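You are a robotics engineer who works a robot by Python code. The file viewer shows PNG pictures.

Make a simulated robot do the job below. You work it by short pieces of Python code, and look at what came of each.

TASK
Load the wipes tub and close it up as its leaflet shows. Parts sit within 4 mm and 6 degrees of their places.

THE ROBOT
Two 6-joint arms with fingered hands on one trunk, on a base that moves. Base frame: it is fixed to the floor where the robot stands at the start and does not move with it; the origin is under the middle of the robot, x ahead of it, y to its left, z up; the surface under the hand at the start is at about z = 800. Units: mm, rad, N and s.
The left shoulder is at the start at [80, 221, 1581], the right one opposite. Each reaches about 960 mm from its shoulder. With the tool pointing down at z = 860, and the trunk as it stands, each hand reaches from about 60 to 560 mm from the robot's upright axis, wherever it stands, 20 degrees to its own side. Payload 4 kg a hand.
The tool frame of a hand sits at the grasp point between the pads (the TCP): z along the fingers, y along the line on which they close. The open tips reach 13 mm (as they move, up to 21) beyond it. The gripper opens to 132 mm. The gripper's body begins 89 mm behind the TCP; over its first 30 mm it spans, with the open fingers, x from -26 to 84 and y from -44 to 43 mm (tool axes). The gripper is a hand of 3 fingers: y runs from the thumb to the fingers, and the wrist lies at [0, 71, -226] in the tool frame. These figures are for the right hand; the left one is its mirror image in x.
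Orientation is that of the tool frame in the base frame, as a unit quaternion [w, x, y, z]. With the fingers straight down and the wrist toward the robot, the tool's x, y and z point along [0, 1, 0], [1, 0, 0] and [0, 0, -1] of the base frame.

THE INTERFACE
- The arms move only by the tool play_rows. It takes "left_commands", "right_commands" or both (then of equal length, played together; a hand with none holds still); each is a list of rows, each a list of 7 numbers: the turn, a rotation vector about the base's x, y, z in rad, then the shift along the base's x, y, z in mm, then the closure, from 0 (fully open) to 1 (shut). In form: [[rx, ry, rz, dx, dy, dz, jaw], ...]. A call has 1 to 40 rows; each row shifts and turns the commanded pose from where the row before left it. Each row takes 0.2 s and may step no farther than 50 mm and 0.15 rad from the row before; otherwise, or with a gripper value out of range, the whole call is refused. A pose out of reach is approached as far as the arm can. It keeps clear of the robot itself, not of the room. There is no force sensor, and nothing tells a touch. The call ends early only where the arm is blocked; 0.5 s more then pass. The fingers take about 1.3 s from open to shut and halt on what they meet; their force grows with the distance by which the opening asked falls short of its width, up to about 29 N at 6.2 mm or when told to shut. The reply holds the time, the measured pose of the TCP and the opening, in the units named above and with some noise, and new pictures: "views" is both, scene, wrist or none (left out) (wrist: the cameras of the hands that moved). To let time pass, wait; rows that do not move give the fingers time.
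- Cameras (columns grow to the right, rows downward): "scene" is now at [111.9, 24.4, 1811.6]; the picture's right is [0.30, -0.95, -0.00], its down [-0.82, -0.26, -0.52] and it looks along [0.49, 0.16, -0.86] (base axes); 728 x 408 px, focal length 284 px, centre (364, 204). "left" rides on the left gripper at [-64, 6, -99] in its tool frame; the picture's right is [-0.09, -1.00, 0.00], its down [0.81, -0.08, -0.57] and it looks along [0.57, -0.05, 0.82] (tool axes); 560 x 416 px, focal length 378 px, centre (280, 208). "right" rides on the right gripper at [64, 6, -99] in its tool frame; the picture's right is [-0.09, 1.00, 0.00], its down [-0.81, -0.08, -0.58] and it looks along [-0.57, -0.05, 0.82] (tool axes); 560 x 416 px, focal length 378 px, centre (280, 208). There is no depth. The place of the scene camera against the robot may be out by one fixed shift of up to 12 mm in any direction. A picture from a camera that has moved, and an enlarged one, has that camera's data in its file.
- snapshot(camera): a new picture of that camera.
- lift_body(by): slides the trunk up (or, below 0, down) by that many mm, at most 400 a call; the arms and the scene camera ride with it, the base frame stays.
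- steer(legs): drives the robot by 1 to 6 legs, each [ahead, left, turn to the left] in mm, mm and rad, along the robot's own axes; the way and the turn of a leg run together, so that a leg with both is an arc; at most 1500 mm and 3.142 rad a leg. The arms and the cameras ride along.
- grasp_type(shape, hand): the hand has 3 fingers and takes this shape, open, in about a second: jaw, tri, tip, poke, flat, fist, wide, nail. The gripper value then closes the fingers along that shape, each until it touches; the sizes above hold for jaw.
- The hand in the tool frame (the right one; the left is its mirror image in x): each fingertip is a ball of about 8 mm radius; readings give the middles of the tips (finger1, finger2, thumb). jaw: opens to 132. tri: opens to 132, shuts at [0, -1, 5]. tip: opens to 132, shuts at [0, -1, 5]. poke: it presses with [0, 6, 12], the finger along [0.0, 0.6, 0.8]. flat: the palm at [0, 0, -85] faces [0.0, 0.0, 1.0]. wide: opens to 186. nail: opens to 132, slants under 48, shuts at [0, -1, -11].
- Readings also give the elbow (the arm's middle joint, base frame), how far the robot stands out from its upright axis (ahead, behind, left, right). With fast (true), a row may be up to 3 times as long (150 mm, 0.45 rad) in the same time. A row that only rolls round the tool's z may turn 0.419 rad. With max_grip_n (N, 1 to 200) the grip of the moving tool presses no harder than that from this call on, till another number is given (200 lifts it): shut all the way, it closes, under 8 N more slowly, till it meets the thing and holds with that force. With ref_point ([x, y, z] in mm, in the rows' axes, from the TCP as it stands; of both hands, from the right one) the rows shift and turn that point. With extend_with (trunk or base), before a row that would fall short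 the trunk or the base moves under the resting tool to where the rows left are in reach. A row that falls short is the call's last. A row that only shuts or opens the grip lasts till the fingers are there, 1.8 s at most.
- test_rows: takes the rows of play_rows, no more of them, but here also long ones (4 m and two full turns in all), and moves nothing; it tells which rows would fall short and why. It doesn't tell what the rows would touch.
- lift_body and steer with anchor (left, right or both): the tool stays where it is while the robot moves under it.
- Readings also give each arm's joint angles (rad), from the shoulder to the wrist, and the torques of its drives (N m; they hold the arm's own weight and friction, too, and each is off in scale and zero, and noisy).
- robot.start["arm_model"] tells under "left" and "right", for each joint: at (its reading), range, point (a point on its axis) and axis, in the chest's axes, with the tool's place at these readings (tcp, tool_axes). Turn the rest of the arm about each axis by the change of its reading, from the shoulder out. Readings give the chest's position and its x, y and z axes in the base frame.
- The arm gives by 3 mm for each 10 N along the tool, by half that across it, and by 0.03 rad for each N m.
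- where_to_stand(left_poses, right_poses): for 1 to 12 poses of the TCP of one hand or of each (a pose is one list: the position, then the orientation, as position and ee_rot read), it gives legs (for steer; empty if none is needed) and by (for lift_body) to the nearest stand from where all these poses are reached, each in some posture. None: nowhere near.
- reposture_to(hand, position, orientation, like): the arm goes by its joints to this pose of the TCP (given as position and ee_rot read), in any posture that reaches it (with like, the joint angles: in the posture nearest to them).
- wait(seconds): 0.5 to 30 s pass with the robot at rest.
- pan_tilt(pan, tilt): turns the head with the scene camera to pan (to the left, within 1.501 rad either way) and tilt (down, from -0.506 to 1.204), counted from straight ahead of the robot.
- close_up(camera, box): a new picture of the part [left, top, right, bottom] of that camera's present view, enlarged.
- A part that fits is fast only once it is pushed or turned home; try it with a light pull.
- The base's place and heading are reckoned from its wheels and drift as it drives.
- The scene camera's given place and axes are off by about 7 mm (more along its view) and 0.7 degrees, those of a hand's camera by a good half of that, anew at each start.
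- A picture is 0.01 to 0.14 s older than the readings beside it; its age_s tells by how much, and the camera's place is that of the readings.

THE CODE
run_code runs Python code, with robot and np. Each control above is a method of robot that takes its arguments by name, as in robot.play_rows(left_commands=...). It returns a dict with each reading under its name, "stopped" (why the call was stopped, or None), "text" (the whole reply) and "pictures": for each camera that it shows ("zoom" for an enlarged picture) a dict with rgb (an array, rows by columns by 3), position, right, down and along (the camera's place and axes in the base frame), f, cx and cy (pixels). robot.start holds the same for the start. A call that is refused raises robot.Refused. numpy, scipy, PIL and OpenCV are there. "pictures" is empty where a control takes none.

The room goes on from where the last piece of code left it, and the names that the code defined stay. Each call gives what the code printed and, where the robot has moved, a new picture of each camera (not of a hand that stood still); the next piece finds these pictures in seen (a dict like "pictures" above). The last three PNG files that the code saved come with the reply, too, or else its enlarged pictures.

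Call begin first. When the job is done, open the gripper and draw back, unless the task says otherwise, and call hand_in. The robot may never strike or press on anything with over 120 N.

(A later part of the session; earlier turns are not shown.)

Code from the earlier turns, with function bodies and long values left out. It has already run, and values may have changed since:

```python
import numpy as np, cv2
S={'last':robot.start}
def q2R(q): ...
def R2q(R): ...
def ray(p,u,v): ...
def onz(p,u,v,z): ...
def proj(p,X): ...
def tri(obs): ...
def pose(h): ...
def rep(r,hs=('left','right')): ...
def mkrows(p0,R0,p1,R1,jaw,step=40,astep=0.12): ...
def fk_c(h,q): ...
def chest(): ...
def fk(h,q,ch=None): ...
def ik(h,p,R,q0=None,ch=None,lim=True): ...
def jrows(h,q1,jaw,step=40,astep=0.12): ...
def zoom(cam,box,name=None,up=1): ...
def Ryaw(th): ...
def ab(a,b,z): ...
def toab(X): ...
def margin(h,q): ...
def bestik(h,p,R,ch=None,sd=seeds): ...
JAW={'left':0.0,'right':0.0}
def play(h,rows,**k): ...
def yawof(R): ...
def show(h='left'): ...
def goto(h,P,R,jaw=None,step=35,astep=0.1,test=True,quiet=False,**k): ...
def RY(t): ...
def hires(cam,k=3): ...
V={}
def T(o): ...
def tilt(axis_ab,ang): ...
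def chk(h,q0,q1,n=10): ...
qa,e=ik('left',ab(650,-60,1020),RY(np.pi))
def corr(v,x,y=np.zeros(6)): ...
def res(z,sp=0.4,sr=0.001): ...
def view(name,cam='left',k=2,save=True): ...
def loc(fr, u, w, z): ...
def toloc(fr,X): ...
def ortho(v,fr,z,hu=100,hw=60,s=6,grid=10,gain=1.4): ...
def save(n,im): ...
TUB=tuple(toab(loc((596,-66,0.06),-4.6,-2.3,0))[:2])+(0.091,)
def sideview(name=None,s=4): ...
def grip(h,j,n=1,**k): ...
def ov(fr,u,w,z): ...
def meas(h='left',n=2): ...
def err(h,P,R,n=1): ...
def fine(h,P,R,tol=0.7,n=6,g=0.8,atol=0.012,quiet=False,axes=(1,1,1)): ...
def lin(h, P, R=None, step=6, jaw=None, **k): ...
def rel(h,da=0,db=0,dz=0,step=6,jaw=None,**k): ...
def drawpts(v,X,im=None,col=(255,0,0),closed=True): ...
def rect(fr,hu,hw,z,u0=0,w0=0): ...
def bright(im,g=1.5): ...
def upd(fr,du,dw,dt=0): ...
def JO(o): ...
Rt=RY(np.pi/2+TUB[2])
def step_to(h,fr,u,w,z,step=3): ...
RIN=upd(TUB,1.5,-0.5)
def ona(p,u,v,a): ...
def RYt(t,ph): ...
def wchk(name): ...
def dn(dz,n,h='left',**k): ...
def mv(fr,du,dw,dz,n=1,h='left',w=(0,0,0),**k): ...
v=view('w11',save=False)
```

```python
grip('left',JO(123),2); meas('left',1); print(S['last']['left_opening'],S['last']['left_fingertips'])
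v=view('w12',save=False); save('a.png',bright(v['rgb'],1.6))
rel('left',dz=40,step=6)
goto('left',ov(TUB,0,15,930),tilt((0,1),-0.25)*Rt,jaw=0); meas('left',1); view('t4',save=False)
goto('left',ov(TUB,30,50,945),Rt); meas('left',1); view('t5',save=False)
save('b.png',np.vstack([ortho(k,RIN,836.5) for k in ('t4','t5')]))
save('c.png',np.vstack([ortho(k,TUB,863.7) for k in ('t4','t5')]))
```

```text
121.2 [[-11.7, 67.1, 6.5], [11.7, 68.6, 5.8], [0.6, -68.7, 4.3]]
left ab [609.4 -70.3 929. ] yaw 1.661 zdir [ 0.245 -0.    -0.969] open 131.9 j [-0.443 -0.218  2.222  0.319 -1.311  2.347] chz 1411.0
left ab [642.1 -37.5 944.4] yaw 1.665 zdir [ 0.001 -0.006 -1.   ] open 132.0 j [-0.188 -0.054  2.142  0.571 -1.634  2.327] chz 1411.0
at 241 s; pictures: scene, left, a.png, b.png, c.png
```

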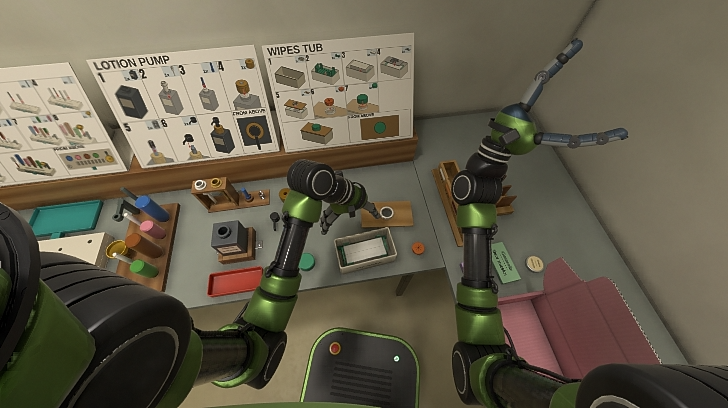

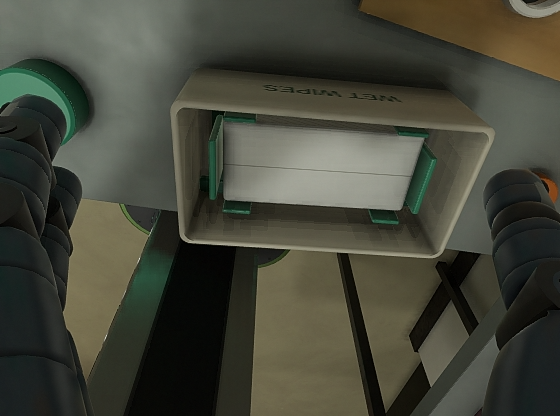

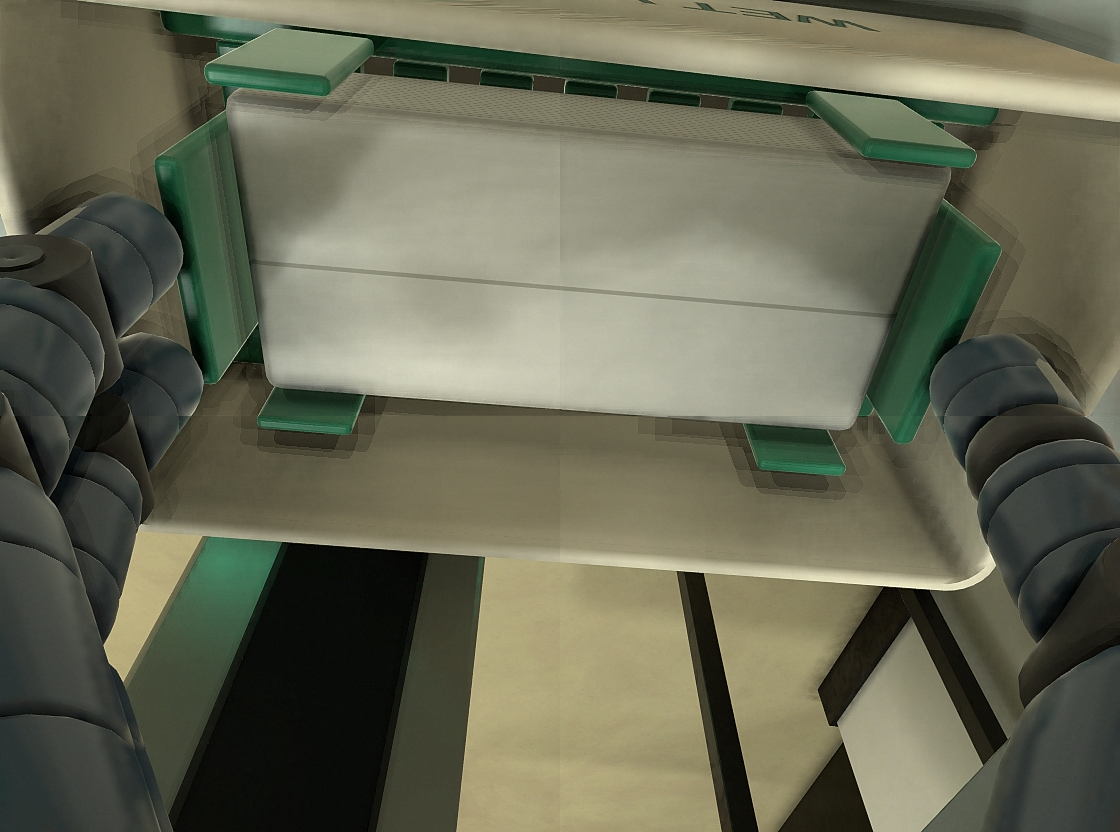

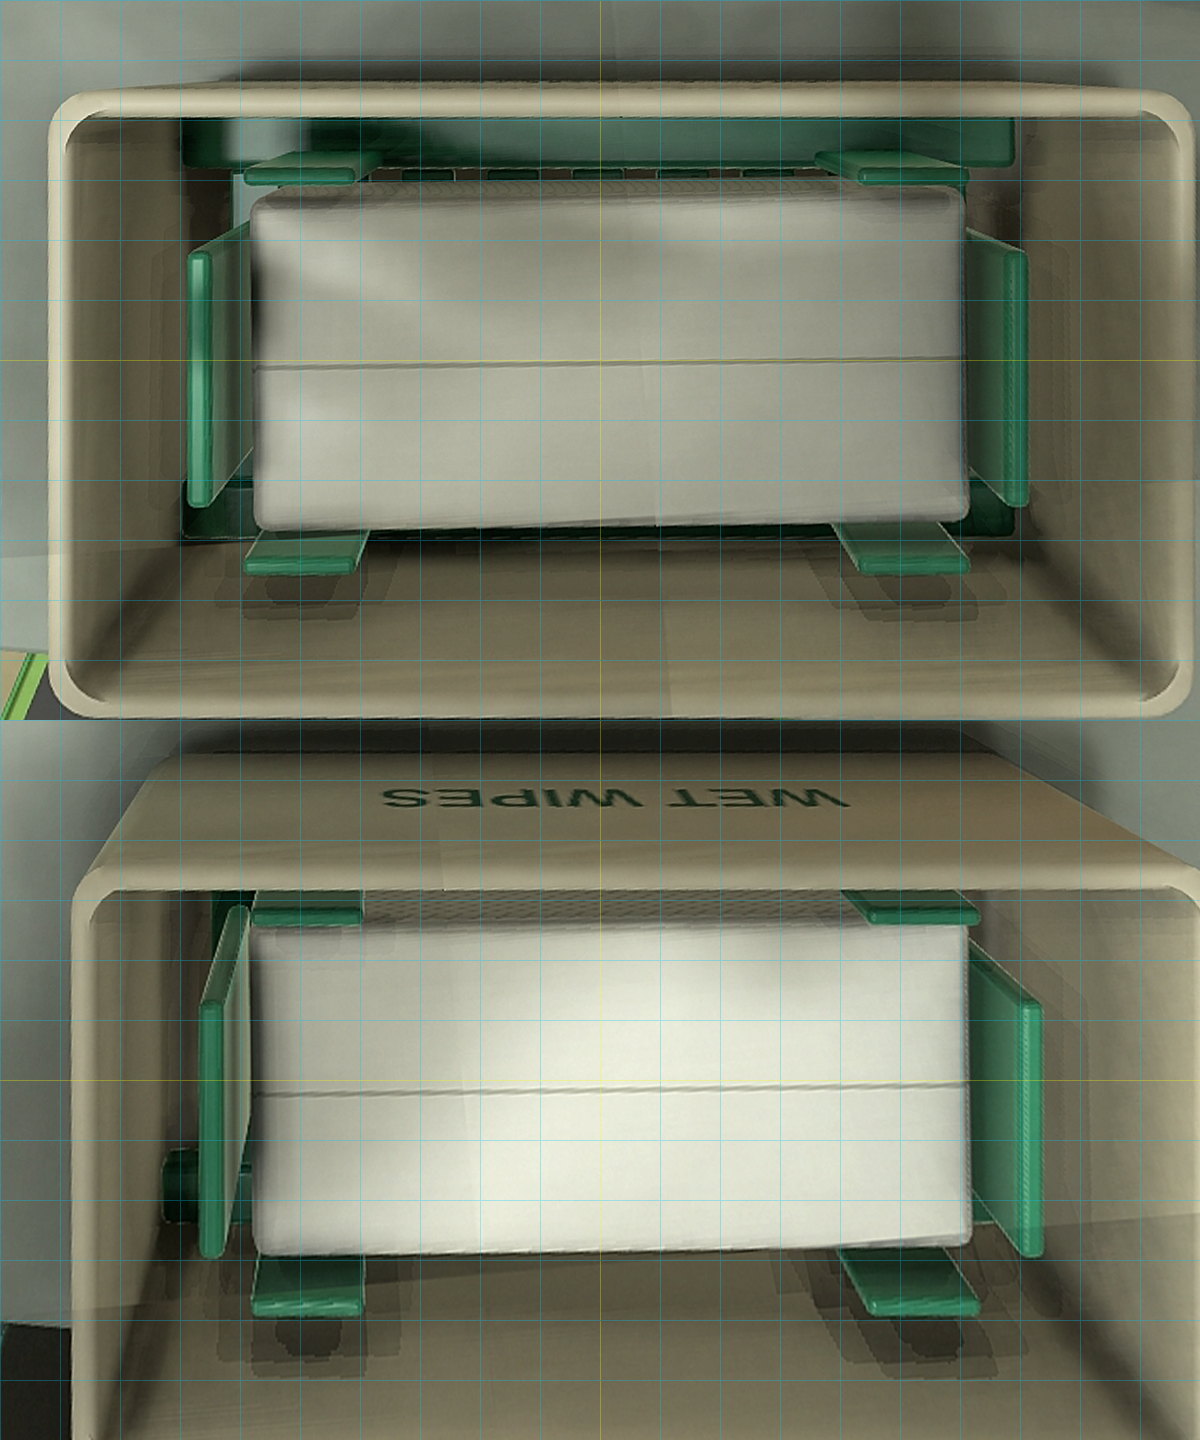

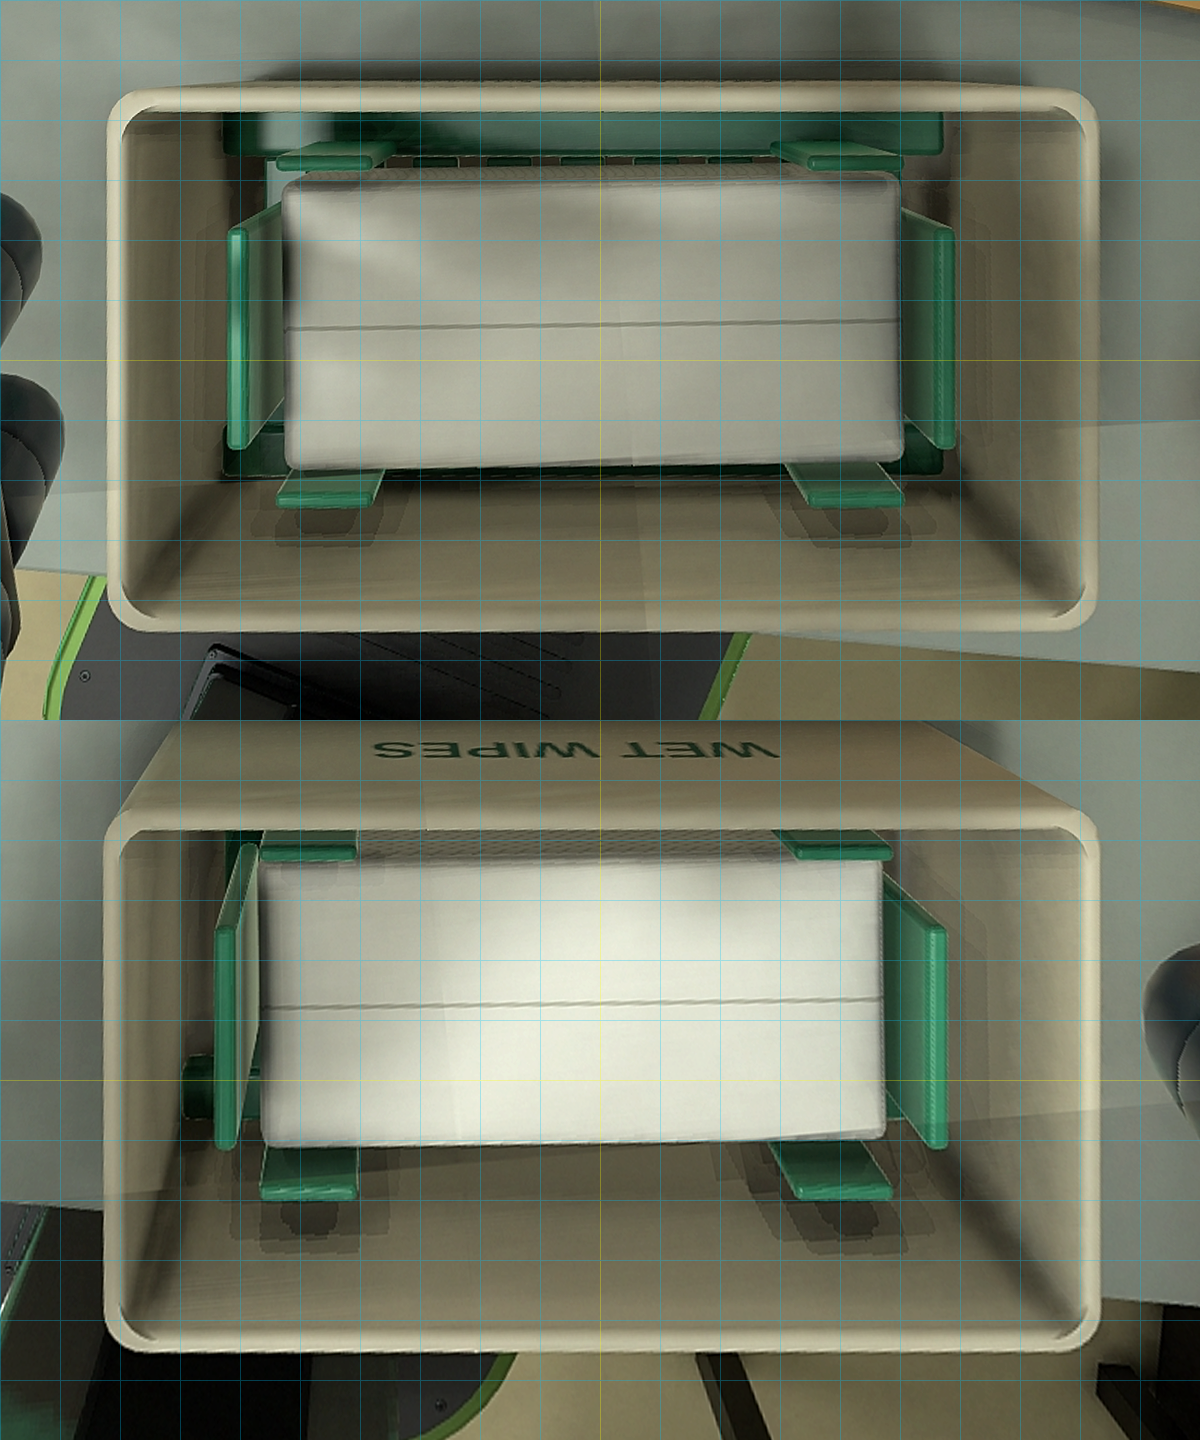

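```python
PL=(840,30,0.25)
goto('left',ov(PL,0,-20,900),RYt(PL[2],0.42)); meas('left',1); view('p1',save=False)
save('a.png',np.vstack([ortho(k,PL,803,70,40,9,5,gain=1.6) for k in ('p1','v2')]))
save('b.png',np.vstack([ortho(k,PL,813,70,40,9,5,gain=1.6) for k in ('p1','v2')]))
```

```text
left ab [818.1  30.7 901.5] yaw 1.815 zdir [ 0.396  0.101 -0.912] open 132.0 j [-0.002  0.04   1.848  0.419 -1.208  1.955] chz 1411.0
at 243 s; pictures: scene, left, a.png, b.png
```

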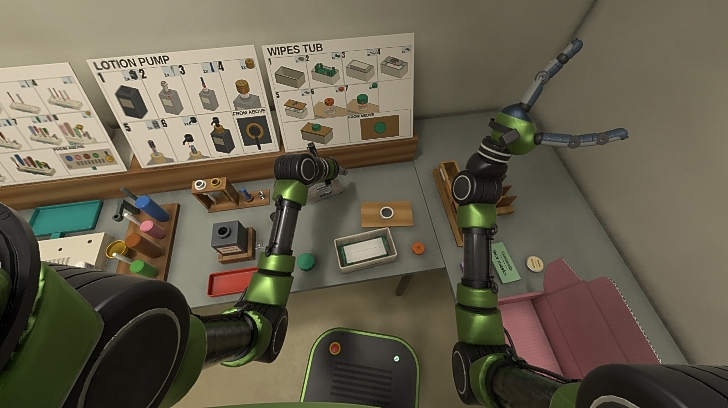

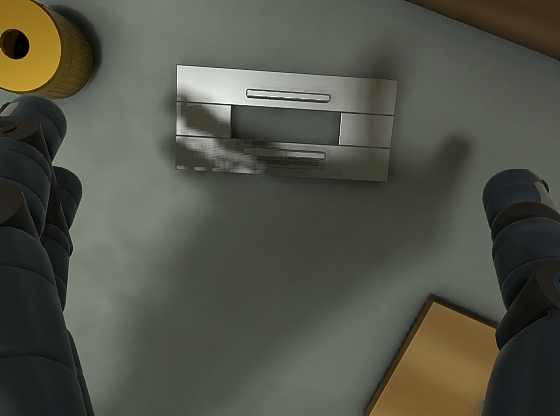

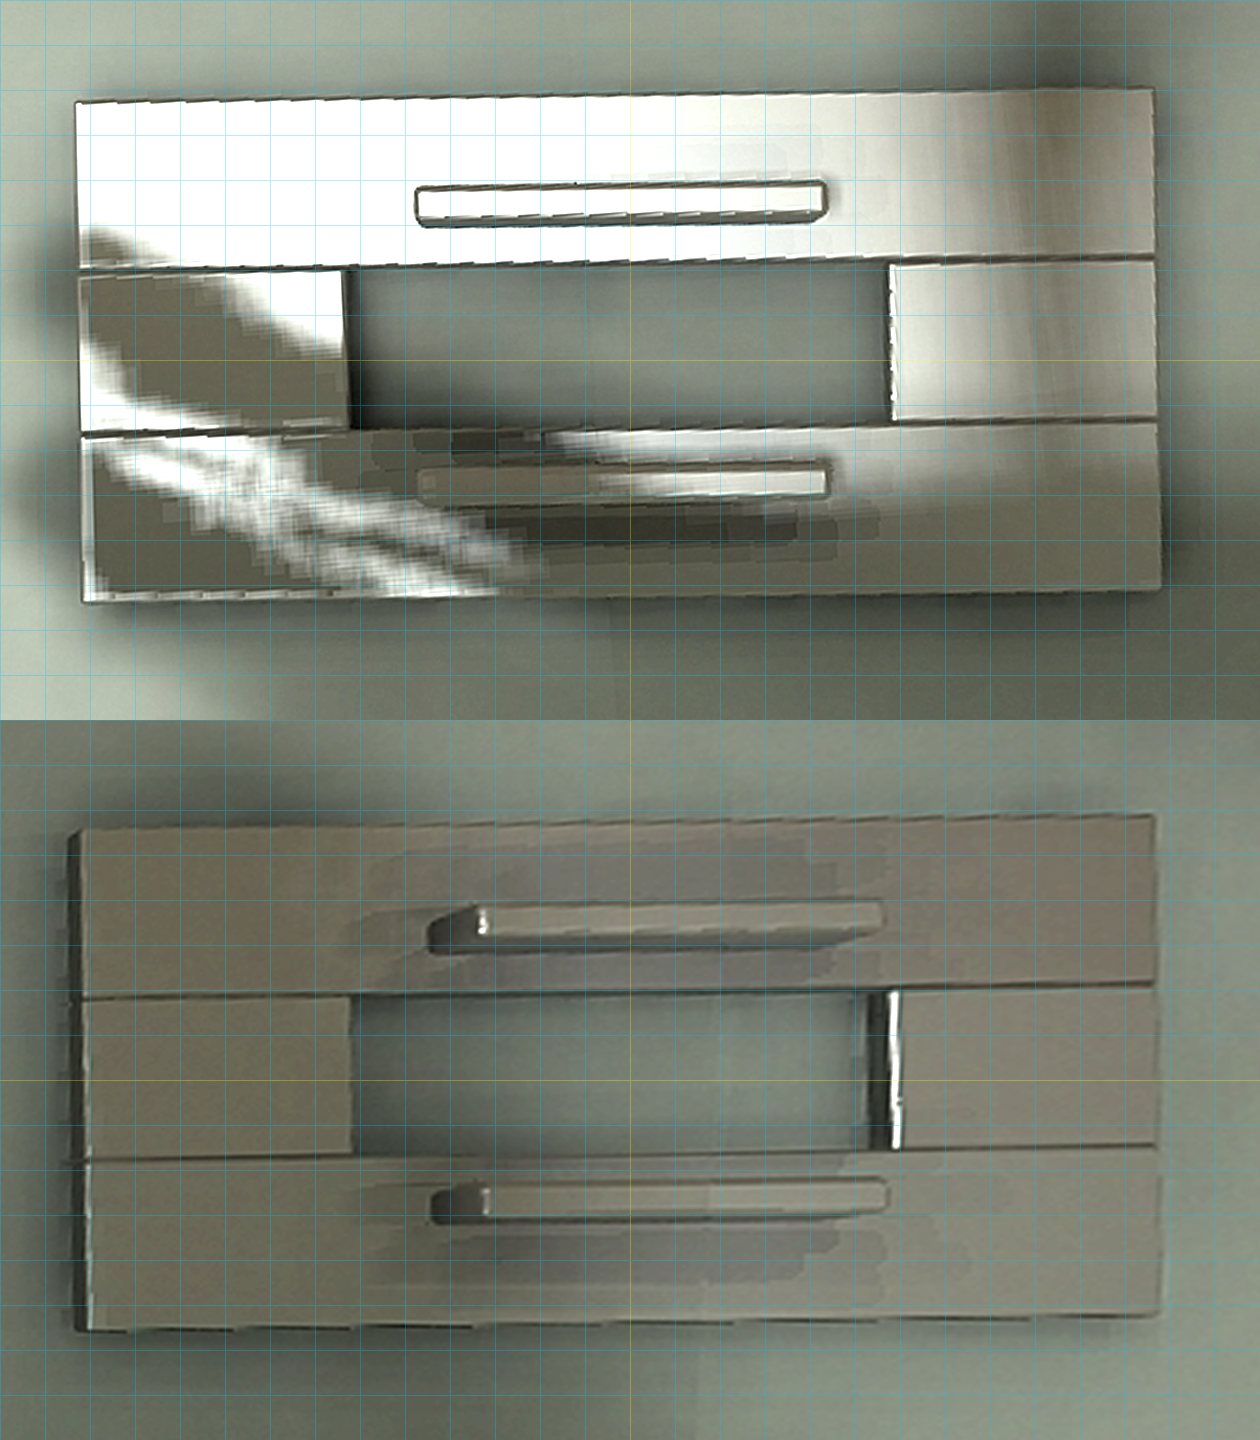

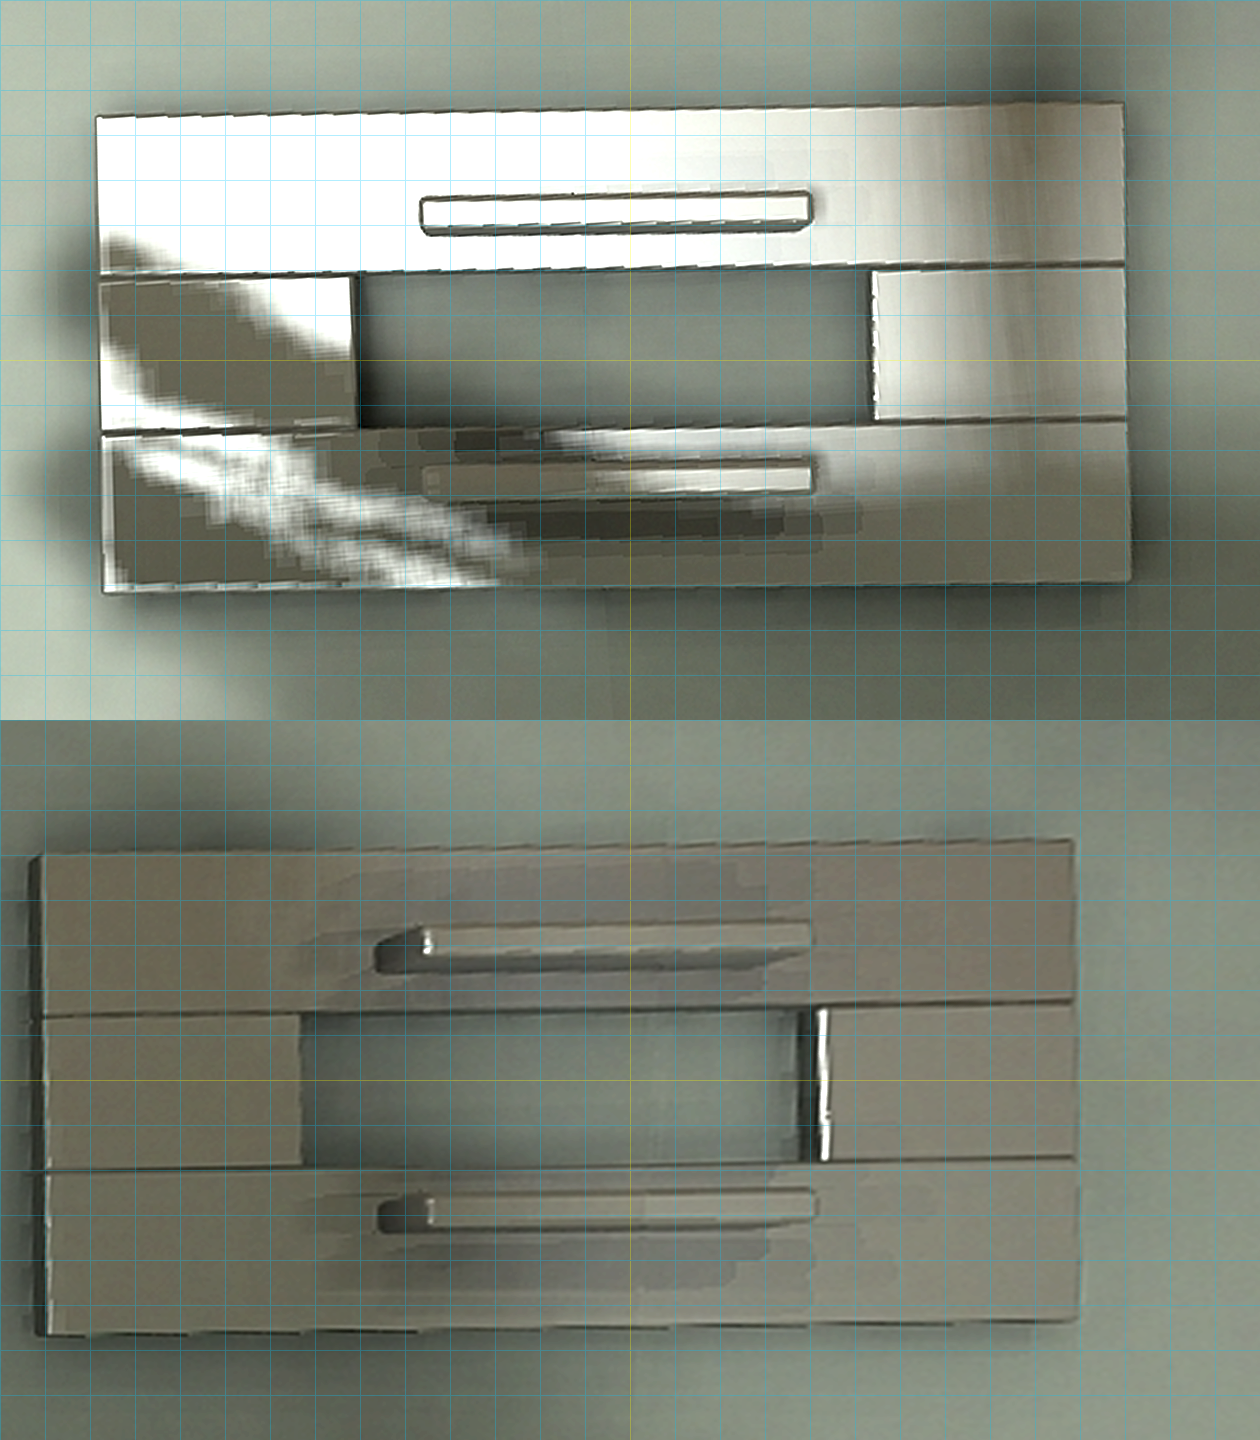

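```python
PL=upd(PL,1.2,1.3,0.012)
goto('left',(700,-30,960),RY(np.pi/2+0.1))
goto('left',(650,-60,1020),RY(np.pi/2))
r=robot.reposture_to(hand='left',position=list(ab(650,-60,1020)),orientation=R2q(RY(np.pi)),like=list(qa));S['last']=r;show()
Rp=RY(np.pi+PL[2])
goto('left',ov(PL,15,0,900),Rp); meas('left',1)
v=view('p2',save=False); save('a.png',bright(v['rgb'],1.2))
save('b.png',np.vstack([ortho('p2',PL,z,70,40,9,5,gain=1.3) for z in (803,813)]))
```

```text
left ab [697.9 -31.  957.3] yaw 1.673 zdir [ 0.002  0.002 -1.   ] open 132.0 j [-0.108  0.084  2.026  0.597 -1.693  2.286] chz 1411.2
left ab [ 653.1  -61.5 1017.6] yaw 1.575 zdir [ 0.003 -0.005 -1.   ] open 132.0 j [-0.223  0.115  2.189  0.616 -1.84   2.41 ] chz 1411.2
left ab [ 648.8  -60.  1020. ] yaw 3.140 zdir [-0.003 -0.002 -1.   ] open 132.0 j [-0.506  0.089  2.231 -0.49  -1.768 -2.569] chz 1411.2
left ab [838.5  46.  901.3] yaw 3.409 zdir [ 0.003  0.008 -1.   ] open 132.0 j [-0.066  0.236  1.656 -0.412 -1.318 -2.524] chz 1411.2
at 255 s; pictures: scene, left, a.png, b.png
```

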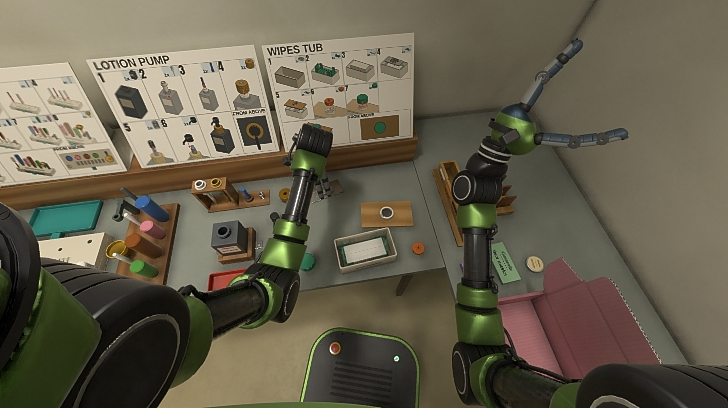

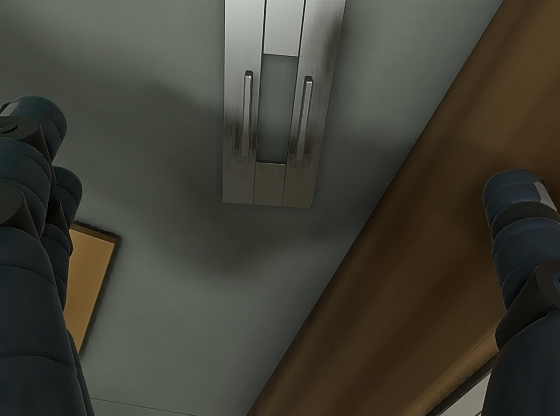

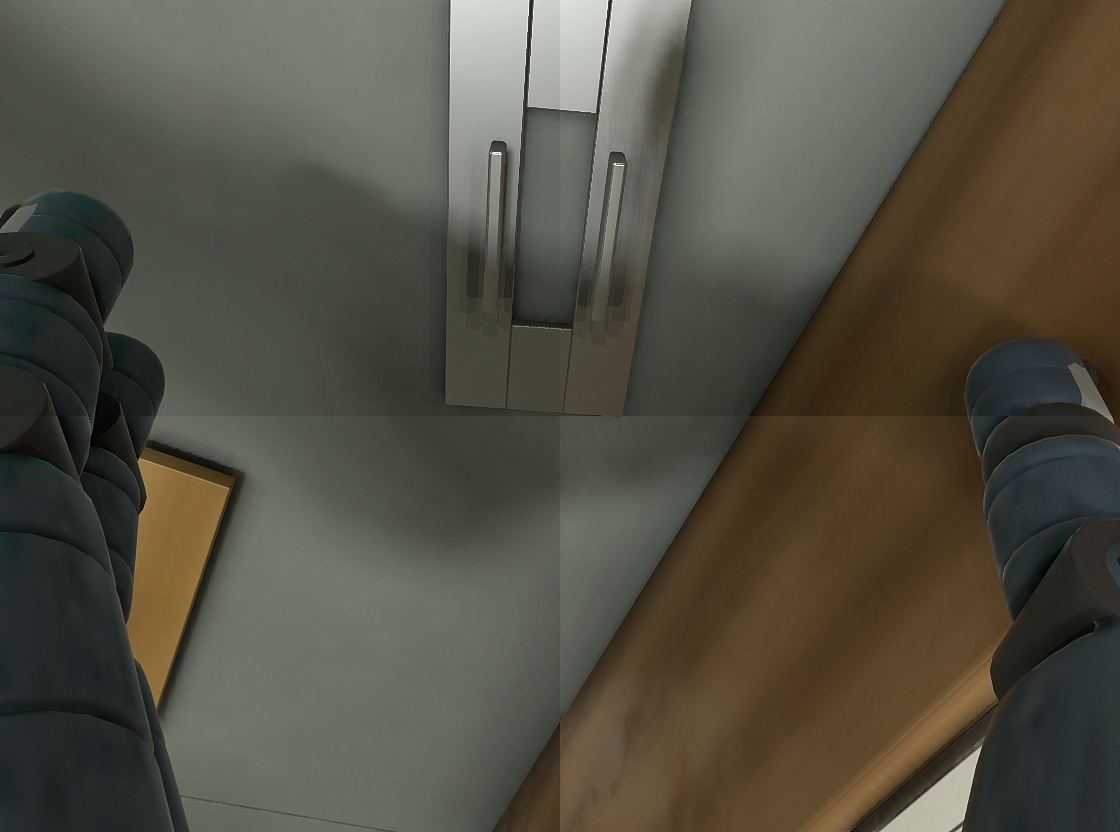

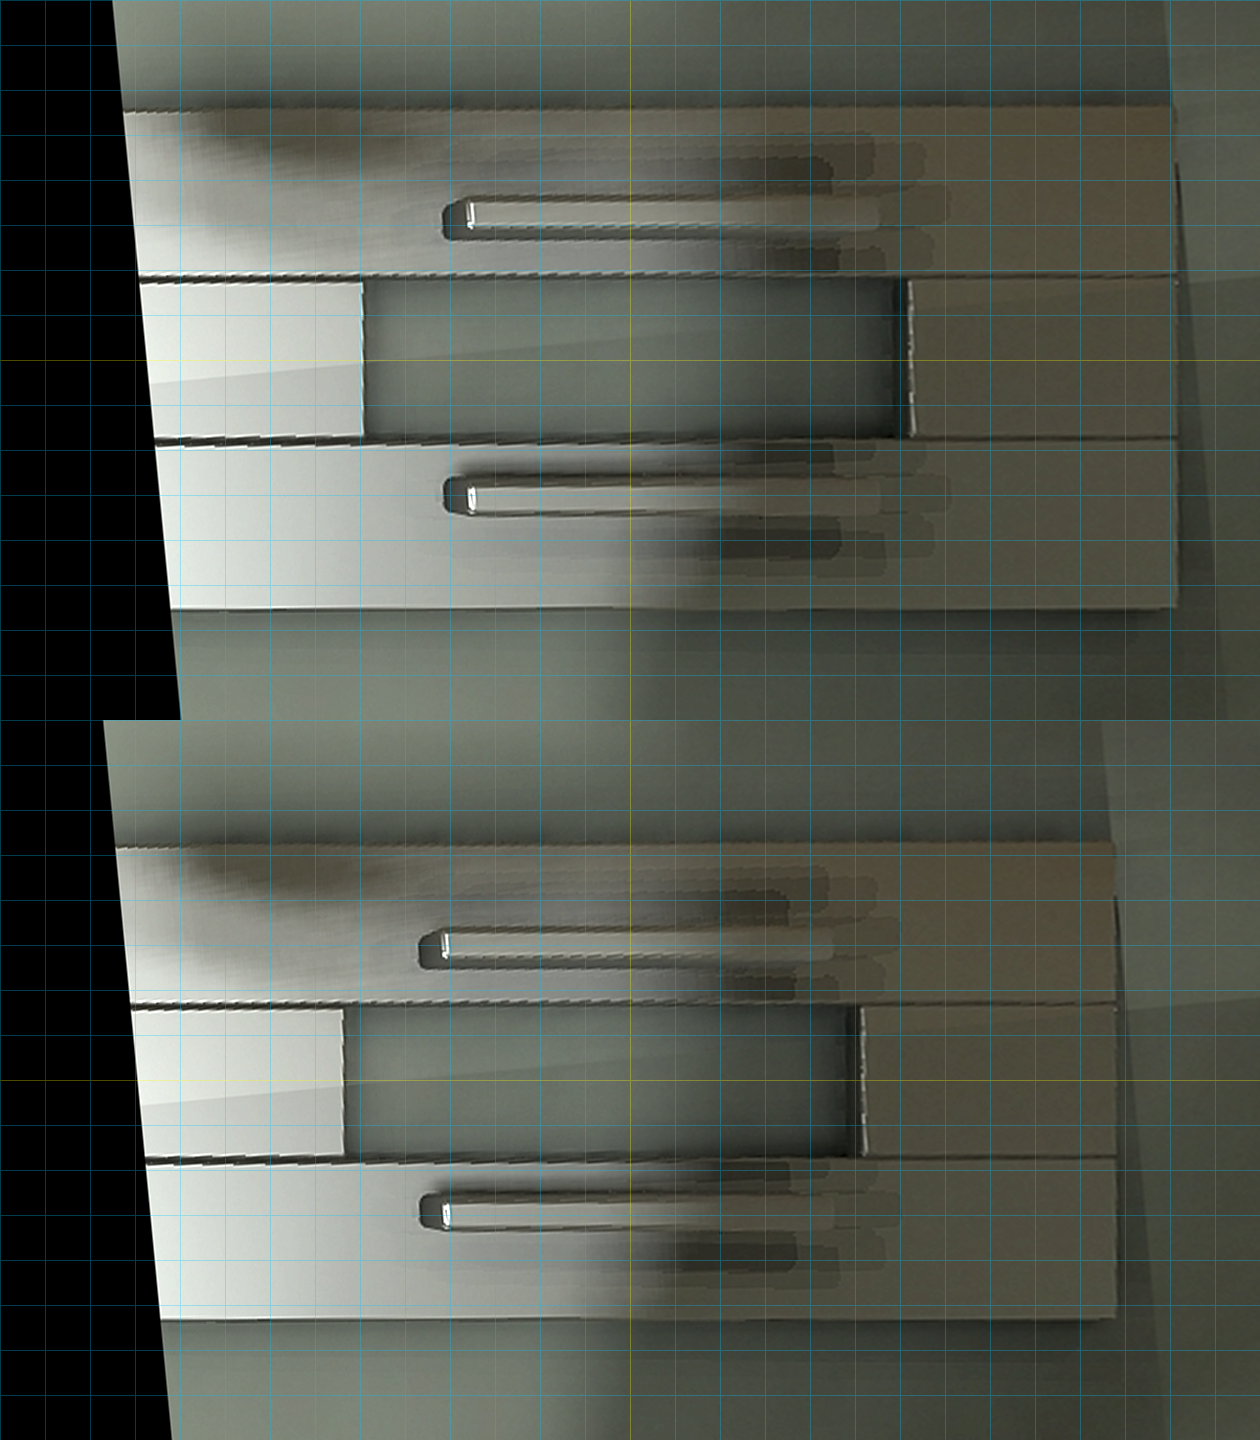

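```python
PL=upd(PL,-0.6,0.2,0.003); Rp=RY(np.pi+PL[2])
grip('left',JO(14),2); meas('left',1); print(S['last']['left_opening'],S['last']['left_fingertips'])
goto('left',ov(PL,0,16,840),Rp,step=10); fine('left',ov(PL,0,16,832),Rp,tol=1.0,n=3)
v=view('p3',save=False); im=bright(v['rgb'],1.3)
drawpts(v,rect(PL,59.7,27.7,803),im)
for sw in (1,-1): drawpts(v,rect(PL,21.7,2,813.5,w0=sw*14.8),im)
save('a.png',im)
```

```text
14.1 [[-11.6, 14.7, 4.8], [11.5, 14.8, 5.0], [0.6, -15.7, 4.2]]
left ab [856.   35.6 838. ] yaw 3.406 zdir [-0.001 -0.001 -1.   ] open 14.1 j [-0.07   0.271  1.422 -0.436 -1.138 -2.431] chz 1411.2
fine 1 err ab [-0.1  0.5 -0.8] rot [ 1. -1.  1.] open 14.1
at 262 s; pictures: scene, left, a.png
```

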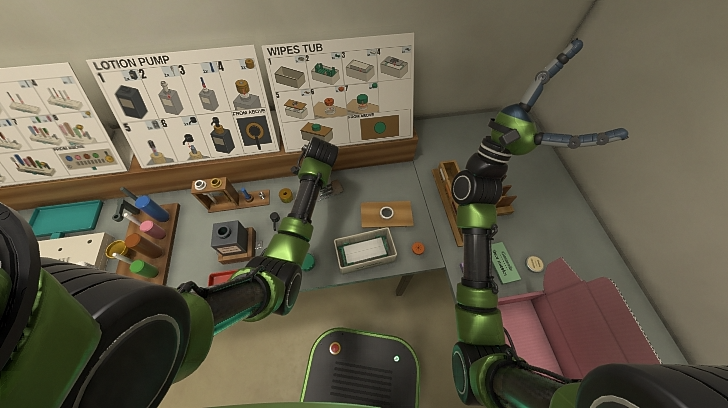

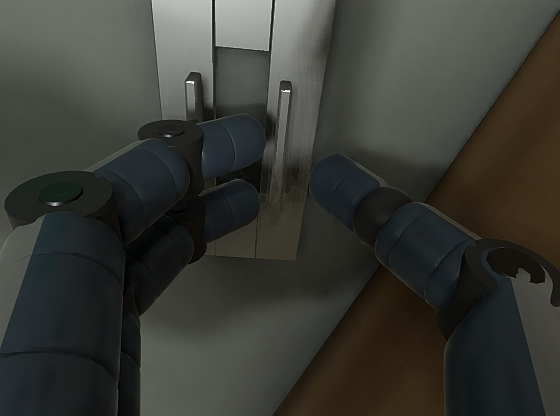

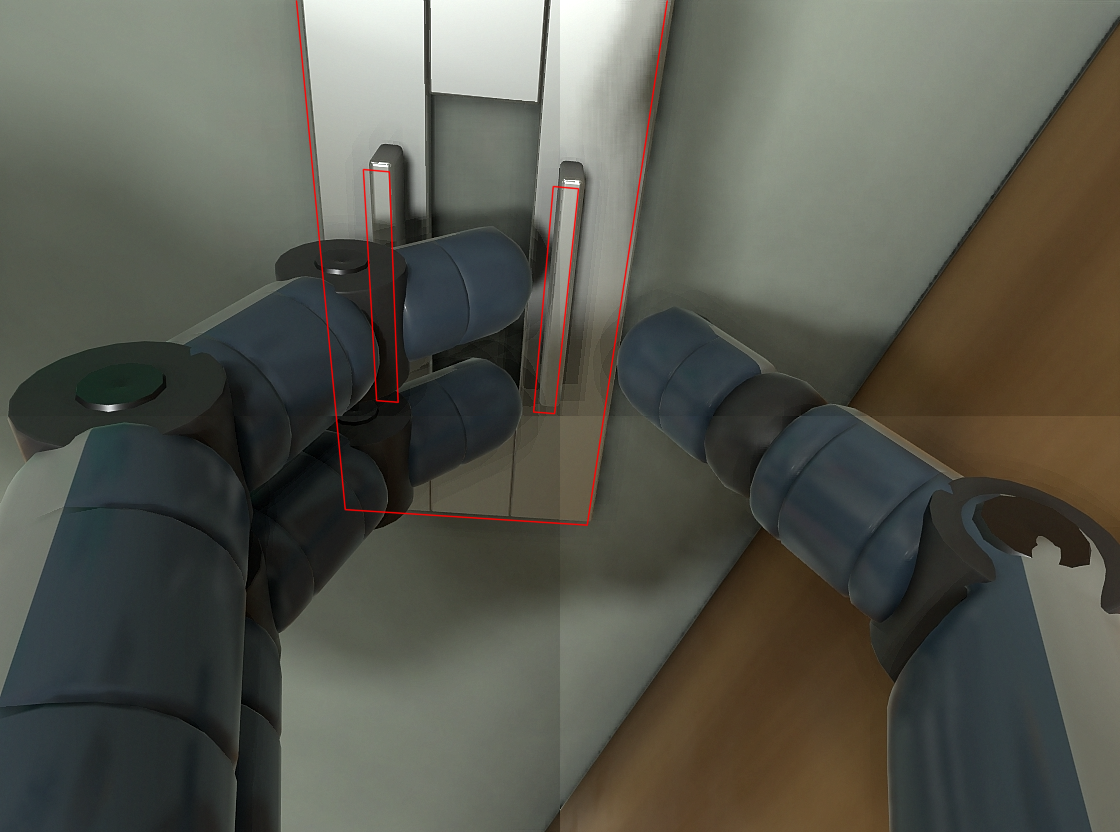

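```python
PL=upd(PL,1.0,0.9)
mv(PL,0.5,0.3,-9,3)
p=toloc(PL,pose('left')[0]); mv(PL,-p[0]*.7,(15.3-p[1])*.7,819.5-p[2],2)
grip('left',JO(9),2); meas('left',1); print(S['last']['left_opening'],S['last']['left_fingertips'])
v=view('p4',save=False); save('a.png',bright(v['rgb'],1.3))
```

```text
at [ -0.8  15.3 826. ] open 14.1 [[-11.6, 14.7, 4.8], [11.5, 14.8, 5.0], [0.6, -15.7, 4.2]] tq [0.86, 13.71, -0.92, 7.17, -0.38, 0.45, -0.17]
at [ -0.9  15.  819.2] open 14.1 [[-11.6, 14.7, 4.8], [11.5, 14.8, 5.0], [0.6, -15.7, 4.2]] tq [0.06, 13.55, -0.49, 6.74, -0.48, 0.36, -0.09]
7.6 [[-11.9, 10.2, 3.8], [11.5, 9.8, 5.3], [-0.1, -10.4, 3.2]]
at 267 s; pictures: scene, left, a.png
```

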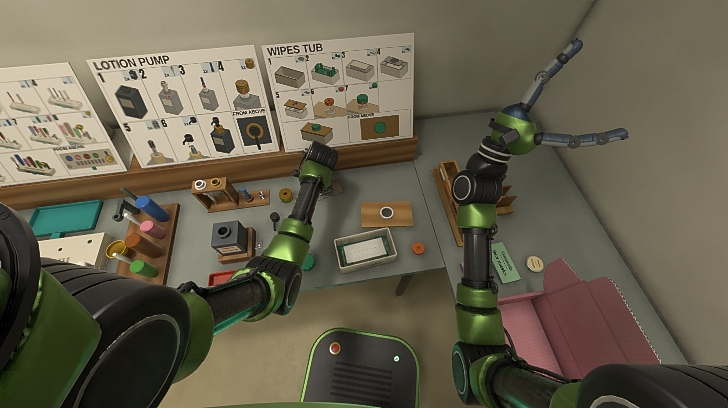

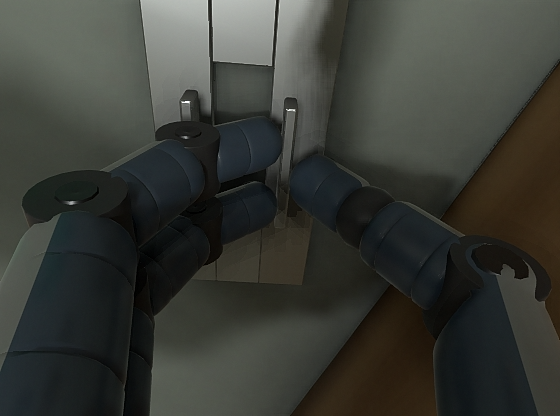

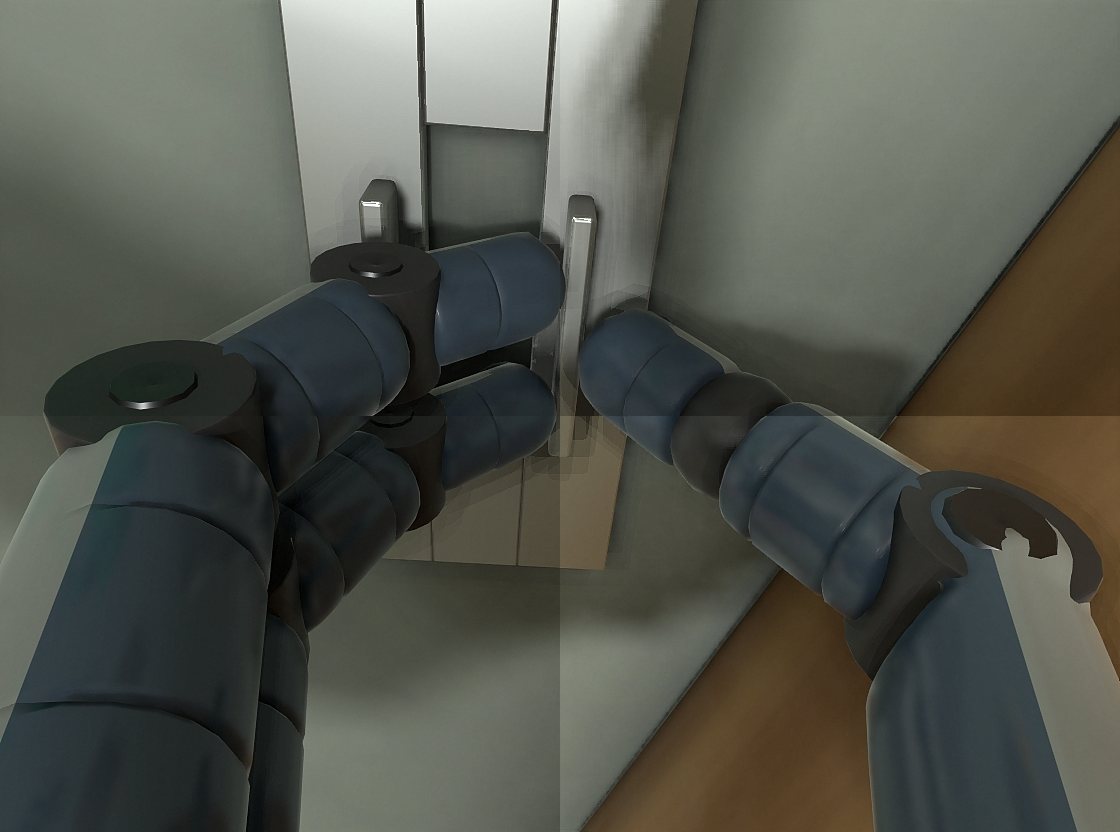

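```python
mv(PL,0,0,-2,1); mv(PL,0,0,-2.5,1)
grip('left',1.0,1,max_grip_n=29); meas('left',1); show(); print(S['last']['left_fingertips'])
gzp=pose('left')[0][2]
v=view('p5',save=False); save('a.png',bright(v['rgb'],1.3))
mv(PL,0,0,12,4)
v=view('p6',save=False); save('b.png',bright(v['rgb'],1.3))
```

```text
at [  0.3  15.4 817. ] open 9.0 [[-11.9, 11.8, 5.3], [12.1, 11.9, 5.0], [-0.5, -12.6, 4.4]] tq [0.21, 12.75, -0.8, 6.7, -0.21, 0.47, -0.09]
at [  0.3  15.7 816.8] open 8.6 [[-11.9, 11.8, 5.3], [12.1, 11.9, 5.0], [-0.5, -12.6, 4.4]] tq [-0.23, 12.22, -1.05, 4.7, 0.17, 0.21, 0.02]
left ab [857.7  35.5 817.2] yaw 3.409 zdir [ 0.004  0.001 -1.   ] open 3.2 j [-0.068  0.272  1.36  -0.454 -1.079 -2.4  ] chz 1411.2
[[-11.3, 8.5, 5.3], [12.3, 8.8, 4.6], [0.3, -9.8, 4.3]]
at [ -1.3  15.2 826.1] open 3.1 [[-11.3, 8.5, 5.3], [12.3, 8.8, 4.6], [0.3, -9.8, 4.3]] tq [0.5, 15.33, -0.67, 7.77, -0.38, 0.54, -0.12]
at 272 s; pictures: scene, left, a.png, b.png
```

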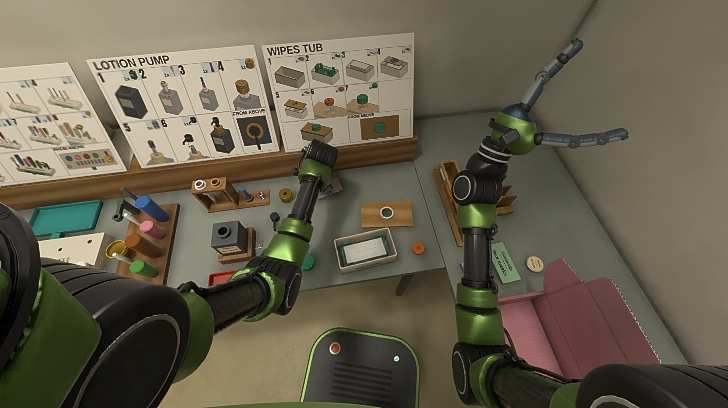

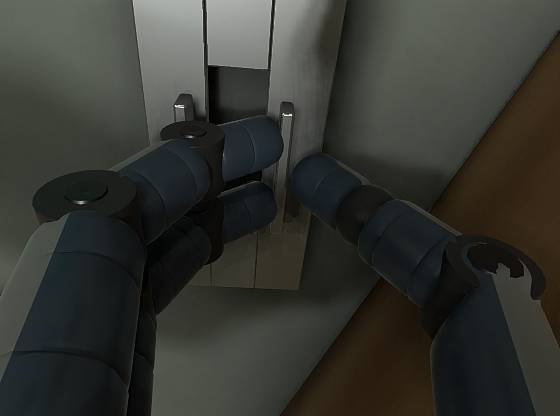

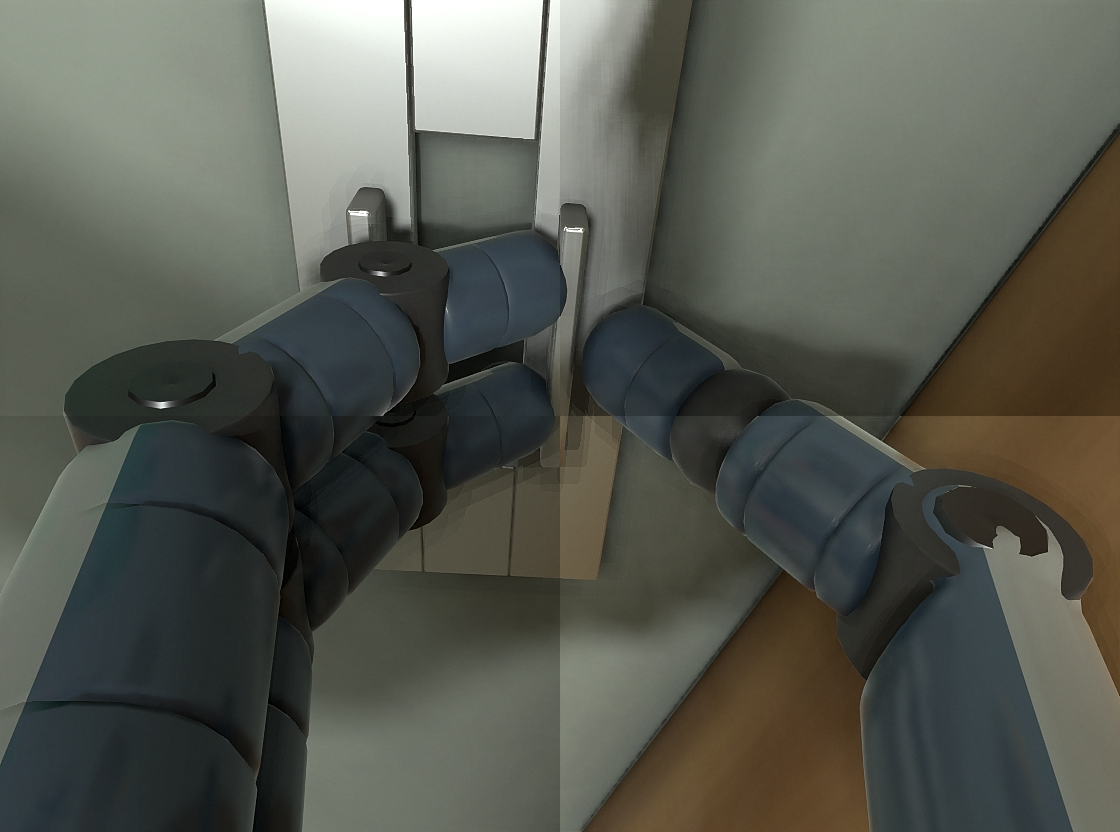

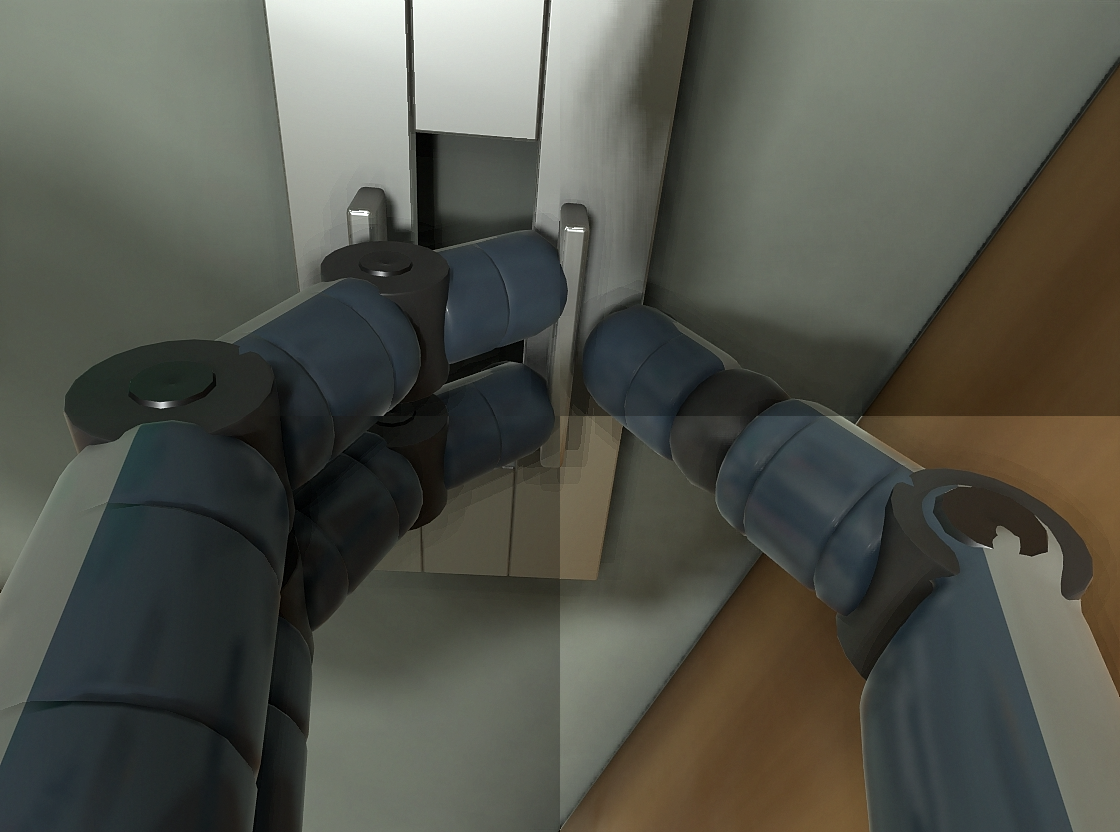

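```python
robot.wait(seconds=3); v=view('p7',save=False)
print('creep diff',np.abs(V['p7']['rgb'][100:220,340:620].astype(int)-V['p6']['rgb'][100:220,340:620]).mean())
g=cv2.cvtColor
sh=cv2.phaseCorrelate(g(V['p6']['rgb'][100:230,330:620],cv2.COLOR_RGB2GRAY).astype(np.float32),g(V['p7']['rgb'][100:230,330:620],cv2.COLOR_RGB2GRAY).astype(np.float32));print(sh)
save('a.png',ortho('p5',PL,803,70,40,9,5,gain=1.3)); print(toloc(PL,V['p5']['tcp'][0]),yawof(V['p5']['tcp'][1])-np.pi-PL[2])
if np.hypot(*sh[0])<1.5:
    rel('left',da=-20,dz=40,step=6); rel('left',da=-40,dz=35,step=10)
    Rq=RY(np.pi+RIN[2])
    goto('left',ov(RIN,0,15.5,900),Rq,step=15,astep=0.03); meas('left',1)
    v=view('p8',save=False); save('b.png',bright(v['rgb'],1.3))
    p,R=pose('left'); print(toloc(RIN,p),yawof(R)-np.pi-RIN[2])
    save('c.png',np.vstack([ortho('p8',RIN,p[2]-14.2,90,50,7),ortho('p8',RIN,846.5,90,50,7)]))
```

```text
creep diff 1.6926984126984126
((0.0065839352406840135, 0.49099293695694257), 0.9975191269862799)
[ -0.952  16.133 817.2  ] 0.0019429346196214725
left ab [611.5 -66.5 896.6] yaw 3.232 zdir [-0.008 -0.006 -1.   ] open 3.1 j [-0.613 -0.099  2.046 -0.567 -1.534 -2.231] chz 1411.0
[  0.732  18.227 896.3  ] 0.000991789215566835
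at 283 s; pictures: scene, left, a.png, b.png, c.png
```

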